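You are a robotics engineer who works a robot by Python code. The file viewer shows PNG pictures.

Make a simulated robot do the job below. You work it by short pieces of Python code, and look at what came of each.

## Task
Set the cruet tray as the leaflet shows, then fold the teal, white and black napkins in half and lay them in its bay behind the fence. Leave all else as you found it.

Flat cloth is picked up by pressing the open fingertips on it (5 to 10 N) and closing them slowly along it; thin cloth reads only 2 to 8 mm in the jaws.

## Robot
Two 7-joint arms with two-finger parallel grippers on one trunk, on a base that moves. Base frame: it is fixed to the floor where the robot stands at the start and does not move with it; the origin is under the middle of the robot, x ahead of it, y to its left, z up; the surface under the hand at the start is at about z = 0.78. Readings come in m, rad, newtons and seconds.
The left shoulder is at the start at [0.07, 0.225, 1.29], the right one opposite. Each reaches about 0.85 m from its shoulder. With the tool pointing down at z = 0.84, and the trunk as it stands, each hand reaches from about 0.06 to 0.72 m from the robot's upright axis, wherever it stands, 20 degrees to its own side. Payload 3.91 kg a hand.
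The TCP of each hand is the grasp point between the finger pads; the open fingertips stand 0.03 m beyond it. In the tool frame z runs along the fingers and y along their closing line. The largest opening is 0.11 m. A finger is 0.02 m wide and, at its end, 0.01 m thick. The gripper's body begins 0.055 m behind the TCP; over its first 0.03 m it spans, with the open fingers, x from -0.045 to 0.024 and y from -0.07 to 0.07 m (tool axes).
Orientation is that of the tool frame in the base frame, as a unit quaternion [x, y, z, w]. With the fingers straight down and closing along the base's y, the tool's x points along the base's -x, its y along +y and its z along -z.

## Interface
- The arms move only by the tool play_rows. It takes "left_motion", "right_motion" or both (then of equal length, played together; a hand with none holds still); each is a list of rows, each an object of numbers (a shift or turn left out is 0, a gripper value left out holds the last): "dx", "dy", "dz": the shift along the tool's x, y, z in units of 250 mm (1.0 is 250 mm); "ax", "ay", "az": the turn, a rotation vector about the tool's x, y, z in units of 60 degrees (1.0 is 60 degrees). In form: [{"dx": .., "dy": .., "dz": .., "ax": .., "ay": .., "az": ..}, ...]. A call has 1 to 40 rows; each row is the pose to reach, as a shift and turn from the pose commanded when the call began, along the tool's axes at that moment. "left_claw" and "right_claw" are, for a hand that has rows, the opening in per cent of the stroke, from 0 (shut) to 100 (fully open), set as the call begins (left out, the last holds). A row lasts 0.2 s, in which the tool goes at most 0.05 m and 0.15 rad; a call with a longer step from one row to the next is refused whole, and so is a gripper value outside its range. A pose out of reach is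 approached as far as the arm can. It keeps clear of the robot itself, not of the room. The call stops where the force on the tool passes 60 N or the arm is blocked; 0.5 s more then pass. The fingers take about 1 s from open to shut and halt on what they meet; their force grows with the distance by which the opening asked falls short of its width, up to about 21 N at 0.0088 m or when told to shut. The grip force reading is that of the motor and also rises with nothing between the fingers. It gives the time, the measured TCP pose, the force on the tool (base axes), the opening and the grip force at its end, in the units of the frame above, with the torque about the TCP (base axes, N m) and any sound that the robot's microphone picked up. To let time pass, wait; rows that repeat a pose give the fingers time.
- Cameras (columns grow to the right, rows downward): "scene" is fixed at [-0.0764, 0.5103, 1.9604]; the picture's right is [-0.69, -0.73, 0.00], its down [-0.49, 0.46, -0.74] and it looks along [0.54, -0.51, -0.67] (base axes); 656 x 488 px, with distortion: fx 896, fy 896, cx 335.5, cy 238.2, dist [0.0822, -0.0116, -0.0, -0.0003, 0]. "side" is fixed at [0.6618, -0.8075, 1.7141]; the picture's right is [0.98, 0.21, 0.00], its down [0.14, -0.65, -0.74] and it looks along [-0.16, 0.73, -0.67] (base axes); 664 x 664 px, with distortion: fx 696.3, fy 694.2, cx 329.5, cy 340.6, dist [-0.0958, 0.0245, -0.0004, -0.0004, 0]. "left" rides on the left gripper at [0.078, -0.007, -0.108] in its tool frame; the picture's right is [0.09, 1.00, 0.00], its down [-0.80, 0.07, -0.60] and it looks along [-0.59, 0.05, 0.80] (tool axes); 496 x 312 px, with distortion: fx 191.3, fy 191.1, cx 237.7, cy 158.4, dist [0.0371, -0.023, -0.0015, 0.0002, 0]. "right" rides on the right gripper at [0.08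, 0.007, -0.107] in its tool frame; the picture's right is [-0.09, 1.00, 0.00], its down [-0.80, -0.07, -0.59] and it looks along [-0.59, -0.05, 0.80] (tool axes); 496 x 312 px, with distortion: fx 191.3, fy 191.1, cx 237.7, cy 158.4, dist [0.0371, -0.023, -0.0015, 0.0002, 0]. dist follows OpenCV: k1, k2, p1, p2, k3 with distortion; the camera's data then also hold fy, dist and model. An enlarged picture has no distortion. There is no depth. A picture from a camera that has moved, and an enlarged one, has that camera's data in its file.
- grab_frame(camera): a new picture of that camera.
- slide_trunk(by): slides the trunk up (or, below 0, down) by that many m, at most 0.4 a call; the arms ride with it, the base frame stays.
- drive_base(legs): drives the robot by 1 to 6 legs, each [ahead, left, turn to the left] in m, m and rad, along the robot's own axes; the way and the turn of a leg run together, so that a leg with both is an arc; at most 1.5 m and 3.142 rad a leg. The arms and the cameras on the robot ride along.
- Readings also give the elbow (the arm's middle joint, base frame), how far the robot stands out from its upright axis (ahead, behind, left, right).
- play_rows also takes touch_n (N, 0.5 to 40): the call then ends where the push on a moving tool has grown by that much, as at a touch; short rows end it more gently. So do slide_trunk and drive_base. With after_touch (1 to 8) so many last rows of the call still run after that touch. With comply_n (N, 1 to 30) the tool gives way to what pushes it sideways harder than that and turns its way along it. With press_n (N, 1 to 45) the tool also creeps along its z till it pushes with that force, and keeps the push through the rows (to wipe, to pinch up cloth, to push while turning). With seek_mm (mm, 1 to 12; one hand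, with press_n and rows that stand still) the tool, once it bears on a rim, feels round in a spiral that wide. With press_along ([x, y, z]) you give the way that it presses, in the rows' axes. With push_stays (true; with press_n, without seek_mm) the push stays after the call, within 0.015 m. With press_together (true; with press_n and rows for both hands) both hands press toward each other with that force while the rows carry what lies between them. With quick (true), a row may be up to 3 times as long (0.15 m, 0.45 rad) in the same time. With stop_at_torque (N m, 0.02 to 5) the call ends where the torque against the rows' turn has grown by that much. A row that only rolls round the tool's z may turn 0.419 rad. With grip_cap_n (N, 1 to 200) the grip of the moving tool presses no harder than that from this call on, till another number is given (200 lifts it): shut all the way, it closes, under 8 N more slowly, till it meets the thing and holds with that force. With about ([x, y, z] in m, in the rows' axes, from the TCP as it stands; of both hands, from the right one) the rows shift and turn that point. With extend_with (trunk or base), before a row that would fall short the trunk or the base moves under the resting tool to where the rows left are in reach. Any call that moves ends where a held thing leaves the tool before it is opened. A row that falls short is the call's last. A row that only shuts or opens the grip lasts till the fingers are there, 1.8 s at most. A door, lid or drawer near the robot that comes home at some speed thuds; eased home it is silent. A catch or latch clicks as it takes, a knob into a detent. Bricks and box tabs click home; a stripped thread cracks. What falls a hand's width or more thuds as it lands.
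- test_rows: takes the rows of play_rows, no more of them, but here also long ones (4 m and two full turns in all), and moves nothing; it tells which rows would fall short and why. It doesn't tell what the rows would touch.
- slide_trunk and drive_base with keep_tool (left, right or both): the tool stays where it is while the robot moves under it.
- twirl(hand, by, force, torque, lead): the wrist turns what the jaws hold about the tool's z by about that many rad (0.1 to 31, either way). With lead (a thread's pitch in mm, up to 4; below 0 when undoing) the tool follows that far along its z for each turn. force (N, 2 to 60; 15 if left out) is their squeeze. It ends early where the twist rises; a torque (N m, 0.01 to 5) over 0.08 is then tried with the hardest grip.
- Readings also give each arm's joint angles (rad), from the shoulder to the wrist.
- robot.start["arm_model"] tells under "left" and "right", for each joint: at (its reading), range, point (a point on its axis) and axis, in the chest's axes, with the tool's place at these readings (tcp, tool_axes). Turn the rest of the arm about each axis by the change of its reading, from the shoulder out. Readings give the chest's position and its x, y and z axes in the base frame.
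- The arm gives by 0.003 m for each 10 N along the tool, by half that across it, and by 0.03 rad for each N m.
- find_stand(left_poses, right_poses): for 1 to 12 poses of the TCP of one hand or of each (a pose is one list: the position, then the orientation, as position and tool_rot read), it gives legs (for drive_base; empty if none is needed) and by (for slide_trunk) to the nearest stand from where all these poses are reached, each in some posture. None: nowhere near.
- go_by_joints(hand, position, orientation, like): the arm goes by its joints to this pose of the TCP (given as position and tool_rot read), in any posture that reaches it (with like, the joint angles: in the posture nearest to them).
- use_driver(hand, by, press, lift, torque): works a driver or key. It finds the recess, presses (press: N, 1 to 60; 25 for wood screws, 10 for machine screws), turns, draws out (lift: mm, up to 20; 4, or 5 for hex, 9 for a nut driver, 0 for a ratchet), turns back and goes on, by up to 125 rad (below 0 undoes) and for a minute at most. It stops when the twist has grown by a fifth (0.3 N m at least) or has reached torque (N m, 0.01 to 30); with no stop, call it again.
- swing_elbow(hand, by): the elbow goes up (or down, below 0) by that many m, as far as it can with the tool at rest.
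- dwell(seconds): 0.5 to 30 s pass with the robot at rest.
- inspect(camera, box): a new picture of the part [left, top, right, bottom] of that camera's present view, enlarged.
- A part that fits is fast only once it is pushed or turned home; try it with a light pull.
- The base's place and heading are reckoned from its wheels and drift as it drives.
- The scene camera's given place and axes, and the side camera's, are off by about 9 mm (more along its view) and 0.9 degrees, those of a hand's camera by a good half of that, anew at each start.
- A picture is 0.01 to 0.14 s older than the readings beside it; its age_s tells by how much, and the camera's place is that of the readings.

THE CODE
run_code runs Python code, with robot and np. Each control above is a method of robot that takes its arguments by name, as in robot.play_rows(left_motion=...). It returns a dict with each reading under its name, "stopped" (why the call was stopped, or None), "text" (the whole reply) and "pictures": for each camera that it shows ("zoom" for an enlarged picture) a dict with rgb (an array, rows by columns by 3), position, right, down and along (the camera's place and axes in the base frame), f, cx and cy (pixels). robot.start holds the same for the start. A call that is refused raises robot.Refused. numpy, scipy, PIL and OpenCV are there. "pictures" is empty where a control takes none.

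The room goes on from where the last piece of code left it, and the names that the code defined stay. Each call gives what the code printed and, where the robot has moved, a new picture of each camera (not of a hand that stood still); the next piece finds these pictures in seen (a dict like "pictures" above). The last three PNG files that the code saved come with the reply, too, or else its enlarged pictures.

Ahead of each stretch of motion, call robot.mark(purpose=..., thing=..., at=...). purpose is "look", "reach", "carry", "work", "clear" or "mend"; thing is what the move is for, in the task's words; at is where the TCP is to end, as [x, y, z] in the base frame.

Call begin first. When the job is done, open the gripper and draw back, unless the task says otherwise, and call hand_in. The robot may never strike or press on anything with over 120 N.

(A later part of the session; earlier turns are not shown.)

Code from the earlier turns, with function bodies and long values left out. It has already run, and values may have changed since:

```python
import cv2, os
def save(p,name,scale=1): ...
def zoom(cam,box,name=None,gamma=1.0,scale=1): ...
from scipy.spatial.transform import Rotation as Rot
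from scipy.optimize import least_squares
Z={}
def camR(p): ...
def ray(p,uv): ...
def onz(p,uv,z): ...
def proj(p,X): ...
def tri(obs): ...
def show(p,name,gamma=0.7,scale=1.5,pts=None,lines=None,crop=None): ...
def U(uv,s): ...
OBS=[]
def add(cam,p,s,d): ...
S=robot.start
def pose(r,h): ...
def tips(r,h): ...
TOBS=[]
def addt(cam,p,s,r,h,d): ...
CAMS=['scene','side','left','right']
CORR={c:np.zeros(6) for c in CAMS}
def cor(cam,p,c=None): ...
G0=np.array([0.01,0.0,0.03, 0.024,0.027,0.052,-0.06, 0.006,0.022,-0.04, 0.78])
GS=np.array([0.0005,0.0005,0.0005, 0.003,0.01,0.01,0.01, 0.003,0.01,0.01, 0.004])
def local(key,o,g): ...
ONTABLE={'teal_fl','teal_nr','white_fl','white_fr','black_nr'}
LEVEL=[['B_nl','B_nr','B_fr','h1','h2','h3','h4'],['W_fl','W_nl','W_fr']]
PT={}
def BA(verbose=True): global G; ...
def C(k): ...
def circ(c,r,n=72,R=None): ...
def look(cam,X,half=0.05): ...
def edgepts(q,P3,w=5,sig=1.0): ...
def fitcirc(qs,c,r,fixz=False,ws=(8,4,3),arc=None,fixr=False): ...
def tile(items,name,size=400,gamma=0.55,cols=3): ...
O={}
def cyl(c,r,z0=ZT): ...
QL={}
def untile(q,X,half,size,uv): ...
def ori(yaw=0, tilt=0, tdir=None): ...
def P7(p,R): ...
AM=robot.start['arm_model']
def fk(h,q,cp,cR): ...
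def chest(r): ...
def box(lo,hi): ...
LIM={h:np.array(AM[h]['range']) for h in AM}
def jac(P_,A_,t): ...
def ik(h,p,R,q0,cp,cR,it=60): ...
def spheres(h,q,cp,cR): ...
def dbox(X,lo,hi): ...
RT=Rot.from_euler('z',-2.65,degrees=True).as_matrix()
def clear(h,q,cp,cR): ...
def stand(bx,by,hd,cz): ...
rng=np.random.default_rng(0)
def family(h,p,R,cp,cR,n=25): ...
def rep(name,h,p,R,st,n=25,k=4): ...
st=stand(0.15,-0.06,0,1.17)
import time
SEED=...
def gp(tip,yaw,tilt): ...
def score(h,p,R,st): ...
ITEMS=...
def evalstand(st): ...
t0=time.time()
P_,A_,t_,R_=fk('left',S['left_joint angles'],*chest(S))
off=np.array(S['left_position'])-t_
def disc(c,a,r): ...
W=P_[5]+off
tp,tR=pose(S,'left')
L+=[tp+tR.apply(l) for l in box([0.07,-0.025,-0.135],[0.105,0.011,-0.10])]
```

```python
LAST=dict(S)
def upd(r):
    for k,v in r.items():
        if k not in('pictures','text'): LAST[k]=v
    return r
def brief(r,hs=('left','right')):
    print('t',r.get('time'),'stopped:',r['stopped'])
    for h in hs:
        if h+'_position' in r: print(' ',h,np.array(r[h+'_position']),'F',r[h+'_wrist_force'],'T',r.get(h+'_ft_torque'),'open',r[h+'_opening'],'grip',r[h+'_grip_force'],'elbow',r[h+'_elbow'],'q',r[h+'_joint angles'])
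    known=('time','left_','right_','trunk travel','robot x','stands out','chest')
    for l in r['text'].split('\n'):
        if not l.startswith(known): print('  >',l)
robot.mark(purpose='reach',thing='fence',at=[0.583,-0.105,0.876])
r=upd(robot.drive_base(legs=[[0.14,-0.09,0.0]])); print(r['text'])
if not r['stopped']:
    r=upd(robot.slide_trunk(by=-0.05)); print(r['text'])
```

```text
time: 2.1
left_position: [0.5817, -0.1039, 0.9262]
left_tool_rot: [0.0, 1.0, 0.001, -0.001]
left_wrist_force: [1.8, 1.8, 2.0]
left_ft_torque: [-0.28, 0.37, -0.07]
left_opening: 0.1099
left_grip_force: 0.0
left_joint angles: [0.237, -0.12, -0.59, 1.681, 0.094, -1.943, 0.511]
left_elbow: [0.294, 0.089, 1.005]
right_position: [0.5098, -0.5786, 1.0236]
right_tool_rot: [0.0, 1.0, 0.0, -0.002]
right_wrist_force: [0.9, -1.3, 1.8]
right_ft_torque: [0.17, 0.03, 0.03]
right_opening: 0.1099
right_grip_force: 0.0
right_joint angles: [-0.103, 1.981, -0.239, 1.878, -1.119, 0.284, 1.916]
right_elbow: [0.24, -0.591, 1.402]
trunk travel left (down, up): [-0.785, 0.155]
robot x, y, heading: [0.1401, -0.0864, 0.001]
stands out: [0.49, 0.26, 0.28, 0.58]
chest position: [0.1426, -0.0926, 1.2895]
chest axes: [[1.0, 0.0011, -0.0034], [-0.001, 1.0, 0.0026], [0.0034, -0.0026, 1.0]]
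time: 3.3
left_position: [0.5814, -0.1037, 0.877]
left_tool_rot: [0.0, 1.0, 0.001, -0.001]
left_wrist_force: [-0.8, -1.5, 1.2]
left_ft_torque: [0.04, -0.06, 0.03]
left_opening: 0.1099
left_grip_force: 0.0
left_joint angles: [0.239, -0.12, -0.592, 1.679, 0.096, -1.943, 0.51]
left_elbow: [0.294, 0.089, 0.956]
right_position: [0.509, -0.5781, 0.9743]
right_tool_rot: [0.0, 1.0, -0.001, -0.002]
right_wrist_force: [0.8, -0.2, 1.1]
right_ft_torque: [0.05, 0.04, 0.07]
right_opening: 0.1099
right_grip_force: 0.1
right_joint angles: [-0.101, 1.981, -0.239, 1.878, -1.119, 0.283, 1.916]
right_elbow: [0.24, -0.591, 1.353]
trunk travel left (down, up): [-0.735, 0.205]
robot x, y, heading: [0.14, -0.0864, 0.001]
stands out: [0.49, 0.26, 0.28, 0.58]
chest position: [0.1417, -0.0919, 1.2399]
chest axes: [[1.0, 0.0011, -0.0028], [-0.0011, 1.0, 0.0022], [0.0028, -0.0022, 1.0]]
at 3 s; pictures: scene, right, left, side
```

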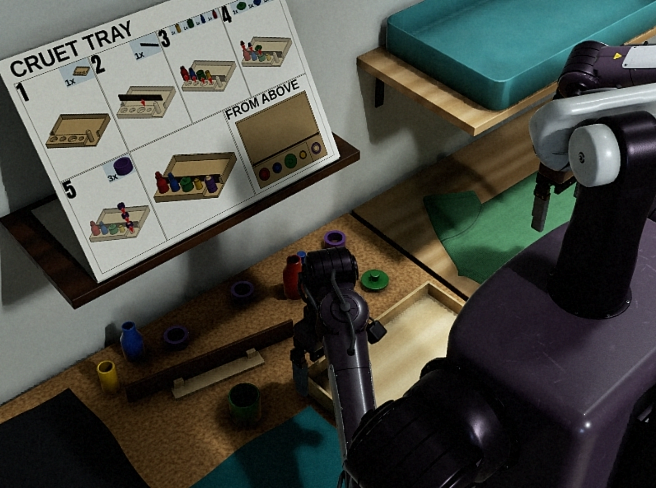

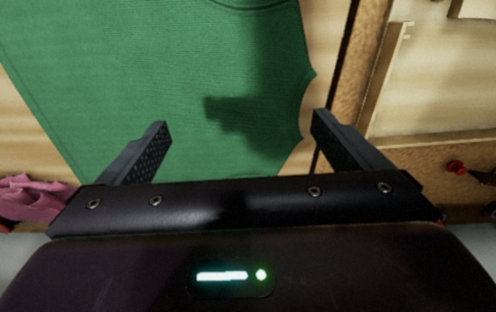

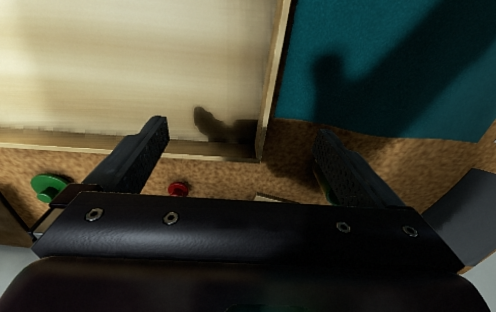

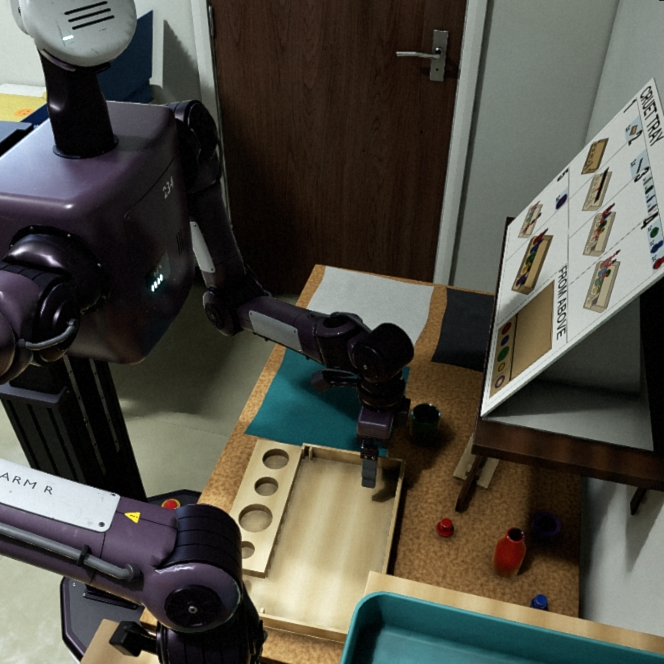

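```python
STAND=1; OFF={0:np.zeros(3),1:np.zeros(3)}; BC=np.array([0.5,-0.15,0])
def Tst(s,o=None):
    o=OFF[s] if o is None else o; Rz=Rot.from_rotvec([0,0,o[2]])
    return Rz,BC-Rz.apply(BC)+[o[0],o[1],0]
def cor(cam,p,c=None,o=None):
    c=CORR[cam] if c is None else c
    R=camR(p); q=dict(p)
    pos=p['position']+c[:3]@R
    Rn=Rot.from_rotvec(c[3:]).as_matrix().T@R
    if cam in('left','right'):
        Rz,t=Tst(p.get('stand',0),o); pos=Rz.apply(pos)+t; Rn=Rz.apply(Rn)
    q['position']=pos; q['right'],q['down'],q['along']=Rn
    return q
_zoom0=zoom
def zoom(cam,box,name=None,gamma=1.0,scale=1):
    p=_zoom0(cam,box,name,gamma,scale); p['stand']=STAND; return p
def grab(cam):
    g=robot.grab_frame(camera=cam)['pictures'][cam]; g['stand']=STAND; return g
def look(cam,X,half=0.05):
    g=grab(cam); q=cor(cam,g); X=np.array(X,float)
    uv=proj(q,X)[0]; h=half*q['f']/np.linalg.norm(q['position']-X)
    H,W=g['rgb'].shape[:2]
    b=[max(0,uv[0]-h),max(0,uv[1]-h),min(W,uv[0]+h),min(H,uv[1]+h)]
    if b[2]-b[0]<8 or b[3]-b[1]<8: p=g
    else: p=zoom(cam,b)
    q=cor(cam,p); q['raw']=p; q['cam']=cam; return q
def tpose(h,r=None):
    p,R=pose(LAST if r is None else r,h); Rz,t=Tst(STAND); return Rz.apply(p)+t,Rz*R
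def told(p,R):
    Rz,t=Tst(STAND); return Rz.inv().apply(np.array(p,float)-t),Rz.inv()*R
TOBS=[t if len(t)==7 else (*t,0) for t in TOBS]
def BA(verbose=True):
    global G
    names=sorted(set(o[2] for o in OBS)); sts=[s for s in sorted(OFF) if s>0]
    for n in names:
        if n not in PT:
            ob=[(cor(o[0],o[1]),o[3]) for o in OBS if o[2]==n]
            PT[n]=tri(ob)[0] if max(np.linalg.norm(a[0]['position']-ob[0][0]['position']) for a in ob)>0.05 else onz(ob[0][0],ob[0][1],0.8)
    n0=24+len(G0); n1=n0+3*len(sts)
    x0=np.r_[np.concatenate([CORR[c] for c in CAMS]),G,np.concatenate([OFF[s] for s in sts]),np.concatenate([PT[n] for n in names])]
    def f(x,rep=False):
        C={c:x[6*i:6*i+6] for i,c in enumerate(CAMS)}; g=x[24:n0]
        Of=dict(zip(sts,x[n0:n1].reshape(-1,3))); Of[0]=np.zeros(3); TS={s:Tst(s,Of[s]) for s in Of}
        P=dict(zip(names,x[n1:].reshape(-1,3))); r=[]; cache={}
        def cc(cam,p):
            k=(cam,tuple(p['position']),tuple(p['along']),p.get('stand',0))
            if k not in cache: cache[k]=cor(cam,p,C[cam],Of[p.get('stand',0)])
            q=dict(p); q.update({a:cache[k][a] for a in('position','right','down','along')}); return q
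        for cam,p,n,uv in OBS:
            q=cc(cam,p); d=np.linalg.norm(P[n]-q['position'])
            s=np.hypot(0.8,(0.0005 if cam in('left','right') else 0.0003)*p['f']/d)
            e=(proj(q,P[n])[0]-uv); r+=list(e/s)
            if rep and np.linalg.norm(e/s)>2: print('  big',cam,n,e,s)
        for cam,p,(tp,R),o,key,uv,s_ in TOBS:
            q=cc(cam,p); X=TS[s_][0].apply(tp+R.apply(local(key,o,g)))+TS[s_][1]; d=np.linalg.norm(X-q['position'])
            s=np.hypot(0.8,(0.0002 if cam in('left','right') else 0.0008)*p['f']/d)
            e=(proj(q,X)[0]-uv); r+=list(e/s)
            if rep and np.linalg.norm(e/s)>2: print('  bigT',cam,key,e,s)
        for c in CAMS:
            k=1 if c in('scene','side') else 0.6
            r+=list(C[c]/(k*np.array([.009,.009,.018,.015,.015,.015])))
        r+=list((g-G0)/GS); r+=list(x[n0:n1]/0.02)
        for n in names:
            if n in ONTABLE: r.append((P[n][2]-g[10]-0.001)/0.001)
            r+=list((P[n]-PT[n])/1.0)
        for L in LEVEL:
            zz=np.array([P[n][2] for n in L if n in P]); r+=list((zz-zz.mean())/0.0004)
        return np.array(r)
    res=least_squares(f,x0,loss='soft_l1',f_scale=2,x_scale=0.01,max_nfev=15)
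    x=res.x
    for i,c in enumerate(CAMS): CORR[c]=x[6*i:6*i+6]
    G=x[24:n0]; OFF.update(zip(sts,x[n0:n1].reshape(-1,3)))
    PT.update(zip(names,x[n1:].reshape(-1,3)))
    if verbose:
        f(x,True); print('cost',res.cost,len(res.fun)); print(CORR); print(G); print(OFF)
PICK=[]
def picks(spec,name,size=350,cols=4,gamma=0.6):
    # spec: (cam, point name | (hand,[keys]), half)
    global PICK; PICK=[]; items=[]
    for cam,what,half in spec:
        if isinstance(what,tuple):
            h,keys=what; p,R=tpose(h); Xs=[p+R.apply(local(k,LAST[h+'_opening'],G)) for k in keys]
        else: Xs=[PT[what]]
        X=np.mean(Xs,0); q=look(cam,X,half*1.3); PICK.append((q,what,X,half,size,dict(LAST)))
        items.append((q,X,half,[[x] for x in Xs]))
    tile(items,name,size=size,cols=cols,gamma=gamma); PICK.append(min(cols,len(items)))
def put(i,*uvs):
    q,what,X,half,size,L=PICK[i]; cols=PICK[-1]
    for j,uv in enumerate(uvs):
        if uv is None: continue
        u=untile(q,X,half,size,np.array(uv,float)-[size*(i%cols),size*(i//cols)])
        if isinstance(what,tuple): TOBS.append((q['cam'],q['raw'],pose(L,what[0]),L[what[0]+'_opening'],what[1][j],u,STAND))
        else: OBS.append((q['cam'],q['raw'],what,u))
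PT['lid']=O['lid'][:3].copy(); OBS.append(('scene',QL['lid']['raw'],'lid',proj(QL['lid'],O['lid'][:3])[0]))
picks([('left','W_fl',.025),('left','rstop',.03),('left','lid',.04),('left','teal_fl',.03),('left','black_nr',.03),('left','stand_nr',.025),
       ('right','lugFR',.025),('right','B_fr',.025),('right','rstop',.03),('scene',('left',[('fs',-1,1),('fs',1,1)]),.025),('side',('left',[('fs',1,-1),('fs',-1,-1)]),.025),('scene',('right',[('fs',-1,1),('fs',1,1)]),.025)],'a.png')
```

```text
at 3 s; pictures: a.png
```

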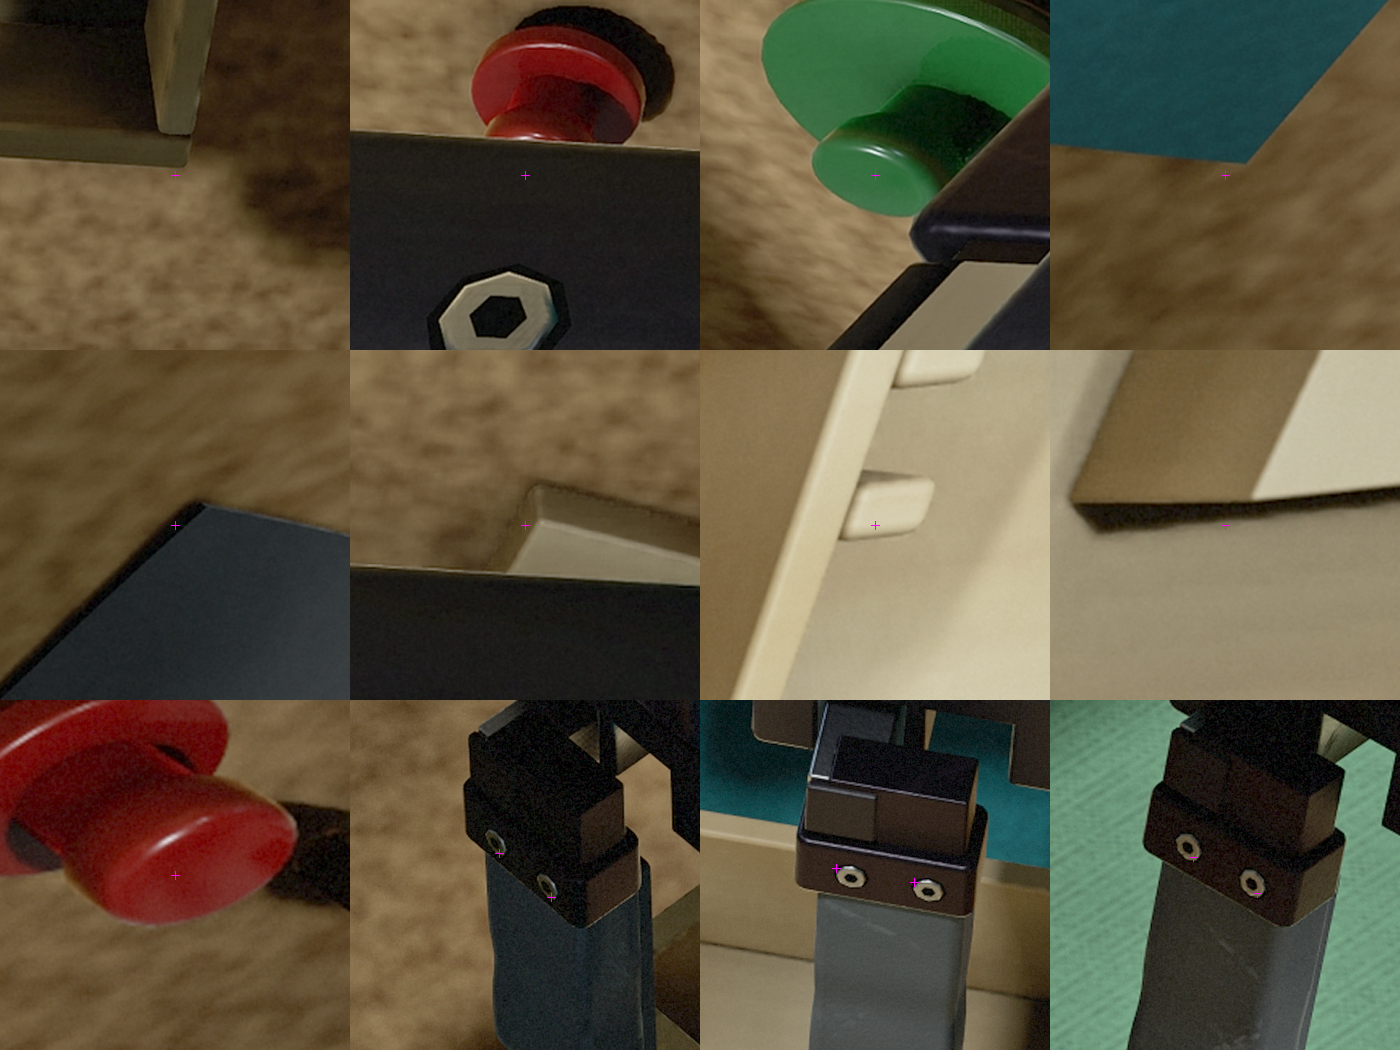

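```python
put(0,(187,167)); put(2,(872,177)); put(3,(1247,163)); put(4,(203,505)); put(5,(539,519)); put(6,(885,522)); put(7,(1251,499)); put(8,(198,866))
put(9,(496,842),(547,885)); put(10,(851,877),(928,889)); put(11,(1188,847),(1253,883))
t0=time.time(); BA(); print(time.time()-t0)
ZT=G[10]
for n in ['lid','rstop','lugNL','lugNR','h1','h4','post']: print(n,PT[n])
from scipy.spatial.transform import Slerp
def densify(h,wps,start=None):
    # wps: (pos, R or None, blend radius m[, speed factor]) in the true frame
    p0,R0=tpose(h) if start is None else start
    K=[(p0,R0,0,1)]
    for w in wps: K.append((np.array(w[0],float),K[-1][1] if w[1] is None else w[1],w[2] if len(w)>2 else 0,w[3] if len(w)>3 else 1))
    def lerp(a,b,t): return a[0]+(b[0]-a[0])*t,Rot.from_rotvec((b[1]*a[1].inv()).as_rotvec()*t)*a[1]
    Ls=[max(np.linalg.norm(K[i+1][0]-K[i][0]),0.3*(K[i+1][1]*K[i][1].inv()).magnitude(),1e-6) for i in range(len(K)-1)]
    out=[(*K[0][:2],K[1][3])]
    for i in range(len(K)-1):
        a=min(0.5,K[i][2]/Ls[i]) if i>0 else 0; b=min(0.5,K[i+1][2]/Ls[i]) if i<len(K)-2 else 0
        for t in np.linspace(a,1-b,25)[1:]: out.append((*lerp(K[i],K[i+1],t),K[i+1][3]))
        if b>0:
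            A=lerp(K[i],K[i+1],1-b); B=lerp(K[i+1],K[i+2],min(0.5,K[i+1][2]/Ls[i+1]))
            for t in np.linspace(0,1,15)[1:]: out.append((*lerp(lerp(A,K[i+1],t),lerp(K[i+1],B,t),t),K[i+1][3]*(1-t)+K[i+2][3]*t))
    return out
def path(h,wps,n=None,v=0.04,w=0.12,ease=True,start=None):
    D=densify(h,wps,start)
    ds=np.array([max(np.linalg.norm(D[i+1][0]-D[i][0])/v,(D[i+1][1]*D[i][1].inv()).magnitude()/w)/D[i+1][2]+1e-9 for i in range(len(D)-1)])
    s=np.r_[0,np.cumsum(ds)]
    N=n or (int(np.ceil(s[-1]+(1.6 if ease else 0))))
    wt=np.ones(N)
    if ease and N>=4: wt[[0,-1]]=0.45; wt[[1,-2]]=0.8
    st_=np.cumsum(wt)/wt.sum()*s[-1]; P=[]
    for x in st_:
        i=min(np.searchsorted(s,x,side='right')-1,len(D)-2); t=min(1,(x-s[i])/ds[i])
        P.append((D[i][0]+(D[i+1][0]-D[i][0])*t,Rot.from_rotvec((D[i+1][1]*D[i][1].inv()).as_rotvec()*t)*D[i][1]))
    return P
def rows(h,P):
    p0,R0=tpose(h); out=[]
    for p,R in P:
        d=R0.inv().apply(p-p0)/0.25; a=(R0.inv()*R).as_rotvec()/(np.pi/3)
        out.append(dict(zip(('dx','dy','dz','ax','ay','az'),[float(x) for x in np.r_[d,a]])))
    return out
def spheres(h,q,cp,cR):
    P_,A_,t,TR=fk(h,q,cp,cR); Sx=[]
    for s in (0.4,0.7,1): Sx.append((*(P_[1]+(P_[3]-P_[1])*s),0.05))
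    for s in (0.25,0.5,0.75): Sx.append((*(P_[3]+(P_[4]-P_[3])*s),0.04))
    Sx.append((*P_[4],0.052)); Sx.append((*P_[5],0.044)); Sx.append((*(t+TR@[0,0,-0.125]),0.04))
    Sx.append((*(t+TR@[0.085,0,-0.116]),0.022))
    return np.array(Sx)
def sim(h,P,q=None,every=3,cp=None):
    cp0,cR=chest(LAST); cp=cp0 if cp is None else cp; q=np.array(LAST[h+'_joint angles'] if q is None else q); m={}; 
    for i,(p,R) in enumerate(P):
        q,e=ik(h,*told(p,R),q,cp,cR); c=clear(h,q,cp,cR); c['err']=-e
        for k in c:
            if k not in m or c[k]<m[k][0]: m[k]=(round(float(c[k]),3),i)
    print(h,len(P),'rows; min',m,'\n   end q',q.round(2),'elbow',fk(h,q,cp,cR)[0][3].round(3)); return q
def test(**PP):
    r=robot.test_rows(**{h+'_motion':rows(h,P) for h,P in PP.items()}); print('test:',r['text']); return r
def play(left=None,right=None,quiet=False,**kw):
    a={}
    if left is not None: a['left_motion']=rows('left',left)
    if right is not None: a['right_motion']=rows('right',right)
    r=upd(robot.play_rows(**a,**kw)); hs=[h for h,P in(('left',left),('right',right)) if P is not None]
    if not quiet:
        brief(r,hs)
        for h,P in(('left',left),('right',right)):
            if P is not None:
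                p,R=tpose(h); print('   true',p,'err mm',((p-P[-1][0])*1000).round(1),'deg',np.degrees((R*P[-1][1].inv()).as_rotvec()).round(2))
    return r
def mark(purpose,thing,at): robot.mark(purpose=purpose,thing=thing,at=[round(float(x),4) for x in told(at,Rot.identity())[0]])
def pct(w): return float(np.clip(w/0.11*100,0,100))
zf=PT['fence_r'][2]; FL=onz(C('s_fl'),U([(144,397),(156,420)],1.5),zf).mean(0); FR=onz(C('s_fr'),U([(653,134),(666,154)],1.5),zf).mean(0)
FM=(FL+FR)/2; fa=np.degrees(np.arctan2(*(FL-FR)[:2])); print(FL,FR,FM,fa,np.linalg.norm(FL-FR))
```

```text
big right lugFR [ 0.7735 -5.1985] 2.510279703996722
cost 30.77641836673493 390
{'scene': array([ 0.0062,  0.0033, -0.0137, -0.0055, -0.0028, -0.0004]), 'side': array([-0.0001,  0.0025,  0.0014,  0.008 , -0.0006, -0.0058]), 'left': array([-0.0039, -0.001 ,  0.0139,  0.0073,  0.0012, -0.0011]), 'right': array([-0.0017,  0.0084,  0.0069,  0.0014,  0.0029, -0.0036])}
[ 0.0095  0.0008  0.03    0.0232  0.0251  0.0457 -0.0635  0.0055  0.0168 -0.0492  0.7771]
{0: array([0., 0., 0.]), 1: array([ 0.0016, -0.0009, -0.002 ])}
3.2536468505859375
lid [ 0.7197 -0.3433  0.805 ]
rstop [ 0.7087 -0.1786  0.8047]
lugNL [ 0.4626 -0.0916  0.8185]
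lugNR [ 0.4648 -0.3834  0.8187]
h1 [ 0.4232 -0.293   0.809 ]
h4 [ 0.4212 -0.1179  0.809 ]
post [ 0.424  -0.3544  0.8608]
[0.7973 0.1436 0.826 ] [ 0.7231 -0.1444  0.826 ] [ 0.7602 -0.0004  0.826 ] 14.453377693805237 0.29739446067981884
at 3 s; pictures: none, as the robot has not moved
```

```python
def tip(X,R,d=0.03): return np.array(X,float)-R.apply([0,0,d]),R
fy=-90-fa
Rh=ori(fy,20,-fa); Rg=ori(fy,0)
wl=[([0.65,-0.06,0.885],ori(fy*0.6,10,-fa),0.06),tip(FM+[0,0,0.014],Rh)]
PL=path('left',wl); q=sim('left',PL)
sim('left',path('left',[tip(FM+[0,0,-0.015],Rg),tip(FM+[0,0,0.002],Rg)],start=PL[-1],v=0.01),q)
PR=path('right',[([0.38,-0.51,0.95],ori(25,12))],n=len(PL)); sim('right',PR)
test(left=PL,right=PR)
```

```text
left 18 rows; min {'sh1': (0.023, 17), 'sh2': (0.323, 0), 'tab': (0.133, 1), 'cru': (0.105, 0), 'chest': (0.09, 0), 'err': (-0.0, 17)} 
   end q [ 0.48 -0.03 -0.17  1.35 -0.72 -1.45 -0.92] elbow [0.362 0.125 0.983]
left 7 rows; min {'sh1': (0.008, 6), 'sh2': (0.431, 6), 'tab': (0.15, 3), 'cru': (0.182, 2), 'chest': (0.159, 0), 'err': (-0.0, 6)} 
   end q [ 0.75 -0.14 -0.05  0.9  -0.68 -1.68 -1.01] elbow [0.424 0.093 1.036]
right 18 rows; min {'sh1': (0.31, 0), 'sh2': (0.073, 0), 'tab': (0.247, 17), 'cru': (0.193, 17), 'chest': (0.248, 17), 'err': (-0.0, 17)} 
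   end q [ 0.43  2.33 -1.13  2.42 -0.51  0.12  1.47] elbow [ 0.135 -0.543  1.42 ]
test: left hand would fall short: row 1, 2, 3, 4, 5, 6, 7, 8, 9, 10, 11, 12, 13, 14, 15, 16, 17, 18 (row 1: the arm would meet the robot's body; short by 0.003 m and 0.052 rad; another posture of the arm reaches the last pose; with extend_with the robot looks for a place from which the rows are in reach)
at 3 s; pictures: scene, side
```

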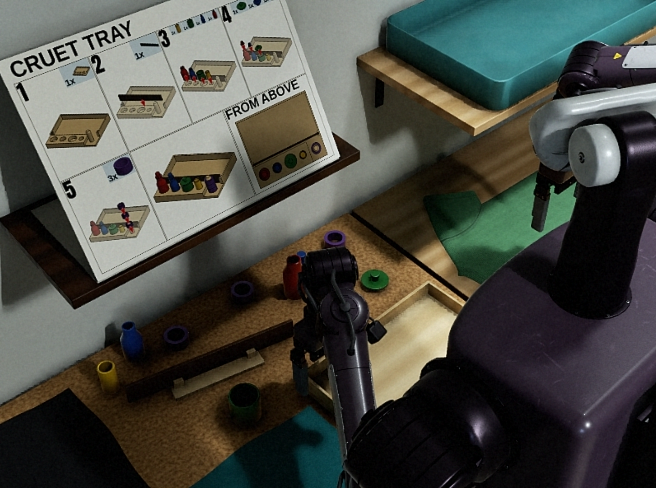

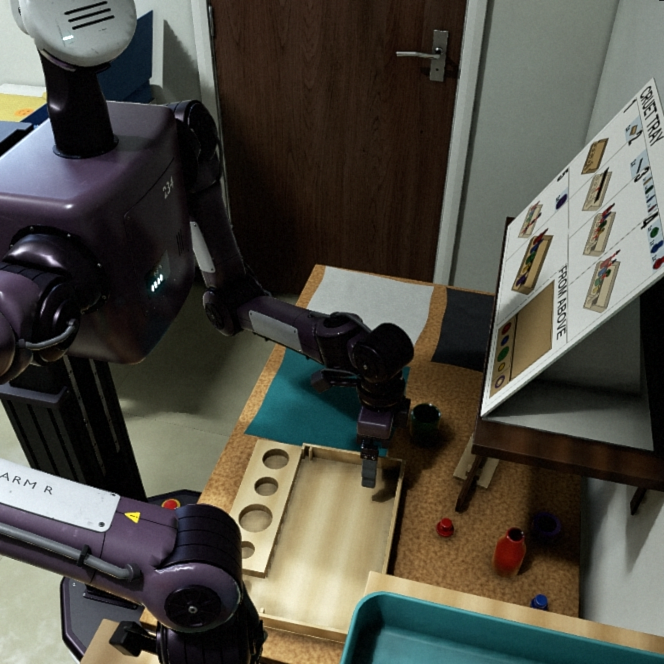

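```python
SLm=(PT['lugNL']+PT['lugFL'])/2; SRm=(PT['lugNR']+PT['lugFR'])/2; SM=(SLm+SRm)/2; sa=np.degrees(np.arctan2(*(SLm-SRm)[:2])); print(SM,sa)
fy=90-fa
Rh=ori(fy,20,-fa); Rg=ori(fy,0); Rp=ori(90-sa,0)
wl=[([0.65,-0.06,0.885],ori(fy*0.6,10,-fa),0.06),tip(FM+[0,0,0.014],Rh)]
PL=path('left',wl); q=sim('left',PL)
seq=[w[:2] for w in wl]+[tip(FM+[0,0,-0.015],Rg),tip(FM+[0,0,0.002],Rg),tip(FM+[-0.06,0,0.05],ori(fy,15,-fa)),([0.47,-0.2375,0.90],Rp),([0.47,-0.2375,0.845],Rp),([0.47,-0.2375,0.90],Rp)]
seq=[(np.array(p),R) for p,R in seq]
test(left=seq)
sim('left',path('left',seq))
for nm,yawp,yawq,sg in [('std',0,-45,1),('std',0,-60,1),('std',0,-30,1),('flip',20,-45,-1),('flip',0,-45,-1),('flip',0,-70,-1)]:
    o=lambda y:(ori(y,30) if sg>0 else ori(y+180,30,y))
    s2=seq+[(np.array([0.6,0,0.92]),ori(40,20,0) if sg>0 else ori(140,20,0)),tip([0.847,0.145,0.81],o(yawp)),tip([0.6,-0.05,0.87],o(yawq/2)),tip([0.423,-0.293,0.86],o(yawq)),tip([0.423,-0.293,0.82],o(yawq)),tip([0.423,-0.175,0.86],o(yawq))]
    print(nm,yawp,yawq); test(left=s2)
```

```text
[ 0.47   -0.2375  0.8186] -0.4412232329351206
left 13 rows; min {'sh1': (0.023, 12), 'sh2': (0.326, 0), 'tab': (0.133, 4), 'cru': (0.106, 0), 'chest': (0.09, 0), 'err': (-0.0, 12)} 
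   end q [ 0.42 -0.16 -0.26  1.38  0.51 -1.47  1.09] elbow [0.345 0.084 0.978]
test: left hand would fall short: row 6, 7, 8 (row 6: the arm would meet the robot's body; short by 0.051 m and 0.052 rad; the last pose is in reach with the trunk moved by -0.05 m; with extend_with the robot looks for a place from which the rows are in reach)
left 30 rows; min {'sh1': (-0.004, 16), 'sh2': (0.208, 29), 'tab': (0.133, 4), 'cru': (0.047, 27), 'chest': (0.058, 29), 'err': (-0.002, 29)} 
   end q [ 0.19 -0.27 -0.93  1.65  0.   -1.98  2.54] elbow [0.274 0.041 0.963]
std 0 -45
test: left hand would fall short: row 6, 7, 8, 9 (row 6: the arm would meet the robot's body; short by 0.051 m and 0.052 rad; another posture of the arm reaches the last pose; with extend_with the robot looks for a place from which the rows are in reach)
std 0 -60
test: left hand would fall short: row 6, 7, 8, 9 (row 6: the arm would meet the robot's body; short by 0.051 m and 0.052 rad; another posture of the arm reaches the last pose; with extend_with the robot looks for a place from which the rows are in reach)
std 0 -30
test: left hand would fall short: row 6, 7, 8, 9 (row 6: the arm would meet the robot's body; short by 0.051 m and 0.052 rad; another posture of the arm reaches the last pose; with extend_with the robot looks for a place from which the rows are in reach)
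flip 20 -45
test: left hand would fall short: row 6, 7, 8, 10, 11, 12, 13, 14 (row 6: the arm would meet the robot's body; short by 0.051 m and 0.052 rad; another posture of the arm reaches the last pose; with extend_with the robot looks for a place from which the rows are in reach)
flip 0 -45
test: left hand would fall short: row 6, 7, 8, 10, 11, 12, 13, 14 (row 6: the arm would meet the robot's body; short by 0.051 m and 0.052 rad; another posture of the arm reaches the last pose; with extend_with the robot looks for a place from which the rows are in reach)
flip 0 -70
test: left hand would fall short: row 6, 7, 8, 10, 11, 12, 13, 14 (row 6: the arm would meet the robot's body; short by 0.051 m and 0.052 rad; another posture of the arm reaches the last pose; with extend_with the robot looks for a place from which the rows are in reach)
at 3 s; pictures: scene, side
```

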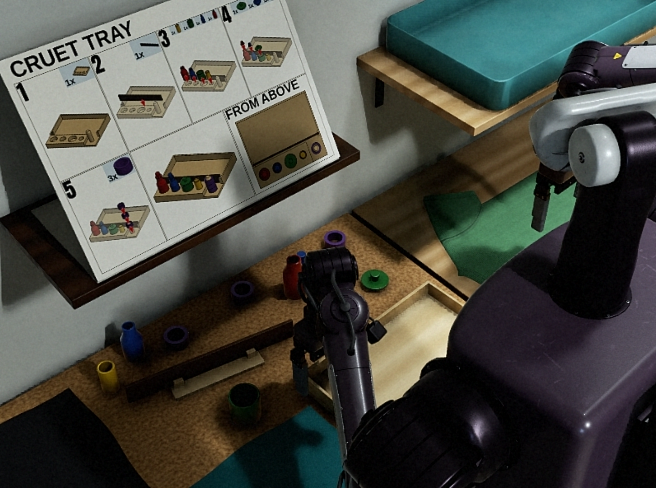

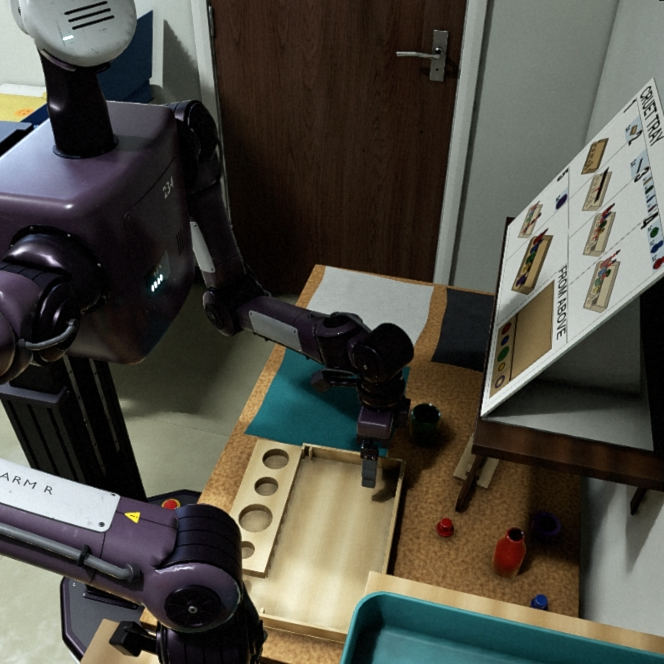

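```python
def lean(R,deg,heading):
    ax=np.array([np.sin(np.radians(heading)),-np.cos(np.radians(heading)),0]); return Rot.from_rotvec(ax*np.radians(deg))*R
def short(h,seq):
    r=robot.test_rows(**{h+'_motion':rows(h,[(np.array(p,float),R) for p,R,*_ in seq])}); return r['text'].replace('with extend_with the robot looks for a place from which the rows are in reach','')
for sg in (1,-1):
  for tl in (10,15,20,25):
    Rg=ori(sg*90-fa,tl,-90-fa); Rp=ori(sg*90-sa,tl,-90-sa)
    seq=[([0.63,-0.06,0.88],ori(10,20,-20)),([0.67,-0.03,0.88],ori(sg*50,22,-30)),tip(FM+[0,0,0.014],lean(Rg,20,-fa)),tip(FM+[0,0,-0.015],Rg),tip(FM+[0,0,0.002],Rg),tip(FM+[-0.06,0,0.05],lean(Rg,20,-fa)),tip([0.47,-0.2375,0.865],Rp),tip([0.47,-0.2375,0.815],Rp),tip([0.47,-0.2375,0.865],Rp)]
    print(sg,tl,short('left',seq)); sim('left',path('left',seq))
```

```text
1 10 left hand would fall short: row 3, 4, 5, 6, 7, 8, 9 (row 3: the arm would meet the robot's body; short by 0.087 m and 0.419 rad; another posture of the arm reaches the last pose; )
left 32 rows; min {'sh1': (0.002, 17), 'sh2': (0.223, 31), 'tab': (0.13, 24), 'cru': (0.04, 29), 'chest': (0.066, 28), 'err': (-0.0, 31)} 
   end q [ 0.3  -0.16 -1.13  1.7   0.88 -1.93  1.9 ] elbow [0.302 0.071 0.962]
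1 15 left hand would fall short: row 3, 4, 5, 6, 7, 8, 9 (row 3: the arm would meet the robot's body; short by 0.09 m and 0.454 rad; another posture of the arm reaches the last pose; )
left 32 rows; min {'sh1': (0.002, 18), 'sh2': (0.231, 31), 'tab': (0.13, 2), 'cru': (0.037, 29), 'chest': (0.058, 28), 'err': (-0.0, 31)} 
   end q [ 0.2  -0.16 -1.06  1.75  0.88 -1.86  1.82] elbow [0.276 0.071 0.955]
1 20 left hand would fall short: row 3, 4, 5, 6, 7, 8, 9 (row 3: the arm would meet the robot's body; short by 0.093 m and 0.506 rad; another posture of the arm reaches the last pose; )
left 32 rows; min {'sh1': (0.004, 18), 'sh2': (0.241, 31), 'tab': (0.13, 2), 'cru': (0.033, 29), 'chest': (0.046, 31), 'err': (-0.0, 31)} 
   end q [ 0.03 -0.2  -0.91  1.83  0.63 -1.76  1.88] elbow [0.228 0.061 0.95 ]
1 25 left hand would fall short: row 3, 4, 5, 6, 7, 8, 9 (row 3: the arm would meet the robot's body; short by 0.095 m and 0.541 rad; another posture of the arm reaches the last pose; )
left 33 rows; min {'sh1': (-0.007, 18), 'sh2': (0.252, 32), 'tab': (0.13, 2), 'cru': (0.029, 30), 'chest': (0.041, 30), 'err': (-0.013, 14)} 
   end q [ 0.16 -0.2  -1.02  1.75  1.38 -1.82  1.29] elbow [0.263 0.06  0.955]
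-1 10 left hand would fall short: row 3, 4, 5, 6, 7, 8, 9 (row 3: the arm would meet the robot's body; short by 0.092 m and 0.995 rad; another posture of the arm reaches the last pose; )
left 39 rows; min {'sh1': (0.001, 25), 'sh2': (0.267, 38), 'tab': (0.13, 2), 'cru': (0.04, 36), 'chest': (0.046, 38), 'err': (-0.0, 38)} 
   end q [-0.03 -0.37 -0.66  1.73 -0.59 -1.88 -0.34] elbow [0.217 0.016 0.965]
-1 15 left hand would fall short: row 3, 4, 5, 6, 7, 8, 9 (row 3: the arm would meet the robot's body; short by 0.094 m and 0.995 rad; another posture of the arm reaches the last pose; )
left 39 rows; min {'sh1': (0.001, 25), 'sh2': (0.284, 38), 'tab': (0.13, 2), 'cru': (0.037, 36), 'chest': (0.049, 38), 'err': (-0.0, 38)} 
   end q [ 0.   -0.24 -0.82  1.81  0.08 -1.8  -0.82] elbow [0.222 0.052 0.952]
-1 20 left hand would fall short: row 3, 4, 5, 6, 7, 8, 9 (row 3: the arm would meet the robot's body; short by 0.096 m and 1.03 rad; another posture of the arm reaches the last pose; )
left 39 rows; min {'sh1': (0.004, 25), 'sh2': (0.296, 38), 'tab': (0.12, 23), 'cru': (0.033, 36), 'chest': (0.047, 38), 'err': (-0.0, 38)} 
   end q [ 0.05 -0.19 -0.93  1.82  0.71 -1.77 -1.31] elbow [0.234 0.062 0.95 ]
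-1 25 left hand would fall short: row 3, 4, 5, 6, 7, 8, 9 (row 3: the arm would meet the robot's body; short by 0.098 m and 1.047 rad; another posture of the arm reaches the last pose; )
left 39 rows; min {'sh1': (0.009, 25), 'sh2': (0.316, 38), 'tab': (0.109, 23), 'cru': (0.027, 36), 'chest': (0.055, 38), 'err': (-0.049, 29)} 
   end q [-0.07 -0.37 -0.43  1.74 -1.44 -1.55  0.28] elbow [0.207 0.019 0.963]
at 3 s; pictures: scene, side
```

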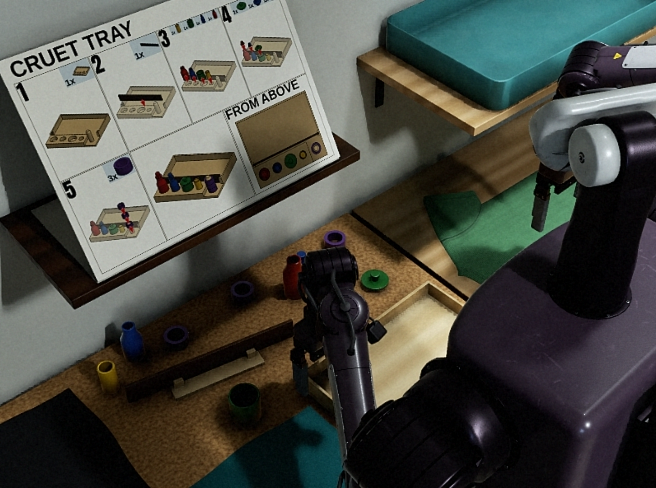

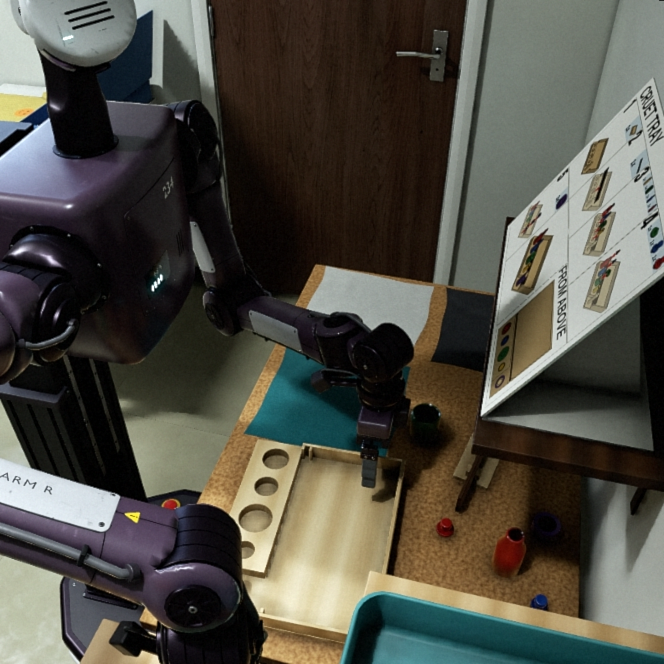

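```python
p0,R0=tpose('left')
def probe(h,name,wps,**k):
    P=path(h,wps,ease=False,**k)
    t=short(h,P); print(name,len(P),'->',t[:260])
    import re
    m=re.search(r'\(row (\d+)',t)
    if m:
        i=int(m.group(1)); cp,cR=chest(LAST); q=np.array(LAST[h+'_joint angles'])
        for p,R in P[:i]: q,e=ik(h,*told(p,R),q,cp,cR)
        print('     q at fail',q.round(2),P[i-1][0].round(3))
probe('left','yaw-',[(p0,ori(-60))]); probe('left','yaw+',[(p0,ori(120))])
probe('left','-y',[(p0+[0,-0.2,0],R0)]); probe('left','+y',[(p0+[0,0.3,0],R0)]); probe('left','+x',[(p0+[0.2,0,0],R0)]); probe('left','-x',[(p0+[-0.2,0,0],R0)])
probe('left','tilt',[(p0,ori(0,40))]); probe('left','tilt-45',[(p0,ori(0,40,-45))]); probe('left','up',[(p0+[0,0,0.2],R0)])
probe('left','a',[([0.63,-0.06,0.88],ori(10,20,-20)),([0.67,-0.03,0.88],ori(50,22,-30)),tip(FM+[0,0,0.014],lean(ori(90-fa,15,-90-fa),20,-fa))])
probe('left','b',[([0.63,-0.06,0.88],ori(10,20,-20)),([0.67,-0.03,0.88],ori(-50,22,-30)),tip(FM+[0,0,0.014],lean(ori(-90-fa,15,-90-fa),20,-fa))])
```

```text
yaw- 9 -> left hand would fall short: row 1, 2, 3, 4, 5, 6, 7, 8, 9 (row 1: the arm would meet the robot's body; short by 0.0 m and 0.105 rad; another posture of the arm reaches the last pose; )
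     q at fail [ 0.24 -0.14 -0.57  1.66  0.05 -1.94  0.42] [ 0.583 -0.105  0.877]
yaw+ 18 -> every row is in reach
-y 6 -> left hand would fall short: row 1, 2, 3, 4, 5, 6 (row 1: the arm would meet the robot's body; short by 0.022 m and 0.0 rad; no clear posture reaches the last pose from here; it does with the base 0.0 m ahead and -0.1 to the left; it does with the tool turned b
     q at fail [ 0.29 -0.18 -0.64  1.58  0.11 -1.92  0.56] [ 0.583 -0.138  0.877]
+y 8 -> left hand would fall short: row 1, 2, 3, 4, 5, 6, 7, 8 (row 1: the arm would meet the robot's body; short by 0.019 m and 0.0 rad; another posture of the arm reaches the last pose; )
     q at fail [ 0.2  -0.08 -0.52  1.74  0.08 -1.96  0.45] [ 0.583 -0.067  0.877]
+x 6 -> left hand would fall short: row 1, 2, 3, 4, 5, 6 (row 1: the arm would meet the robot's body; short by 0.025 m and 0.0 rad; another posture of the arm reaches the last pose; )
     q at fail [ 0.33 -0.17 -0.54  1.54  0.09 -1.91  0.47] [ 0.616 -0.105  0.877]
-x 6 -> every row is in reach
tilt 6 -> every row is in reach
tilt-45 6 -> left hand would fall short: row 5, 6 (row 5: the arm would meet the robot's body; short by 0.0 m and 0.122 rad; another posture of the arm reaches the last pose; )
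     q at fail [-0.2  -0.23 -0.38  1.98  0.01 -1.36  0.25] [ 0.583 -0.105  0.877]
up 6 -> left hand would fall short: row 1, 2, 3, 4, 5, 6 (row 1: the arm would meet the robot's body; short by 0.028 m and 0.0 rad; another posture of the arm reaches the last pose; )
     q at fail [ 0.21 -0.22 -0.46  1.71 -0.24 -1.98  0.71] [ 0.583 -0.105  0.91 ]
a 14 -> left hand would fall short: row 11, 12, 13, 14 (row 11: the arm would meet the robot's body; short by 0.023 m and 0.105 rad; another posture of the arm reaches the last pose; )
     q at fail [ 0.23 -0.22 -0.21  1.64  0.4  -1.55  0.81] [ 0.692 -0.019  0.877]
b 21 -> left hand would fall short: row 13, 14, 15, 16, 17, 18, 19, 20, 21 (row 13: the arm would meet the robot's body; short by 0.007 m and 0.087 rad; another posture of the arm reaches the last pose; )
     q at fail [ 0.18 -0.17 -0.13  1.71 -0.44 -1.55 -0.36] [ 0.675 -0.028  0.879]
at 3 s; pictures: scene, side
```

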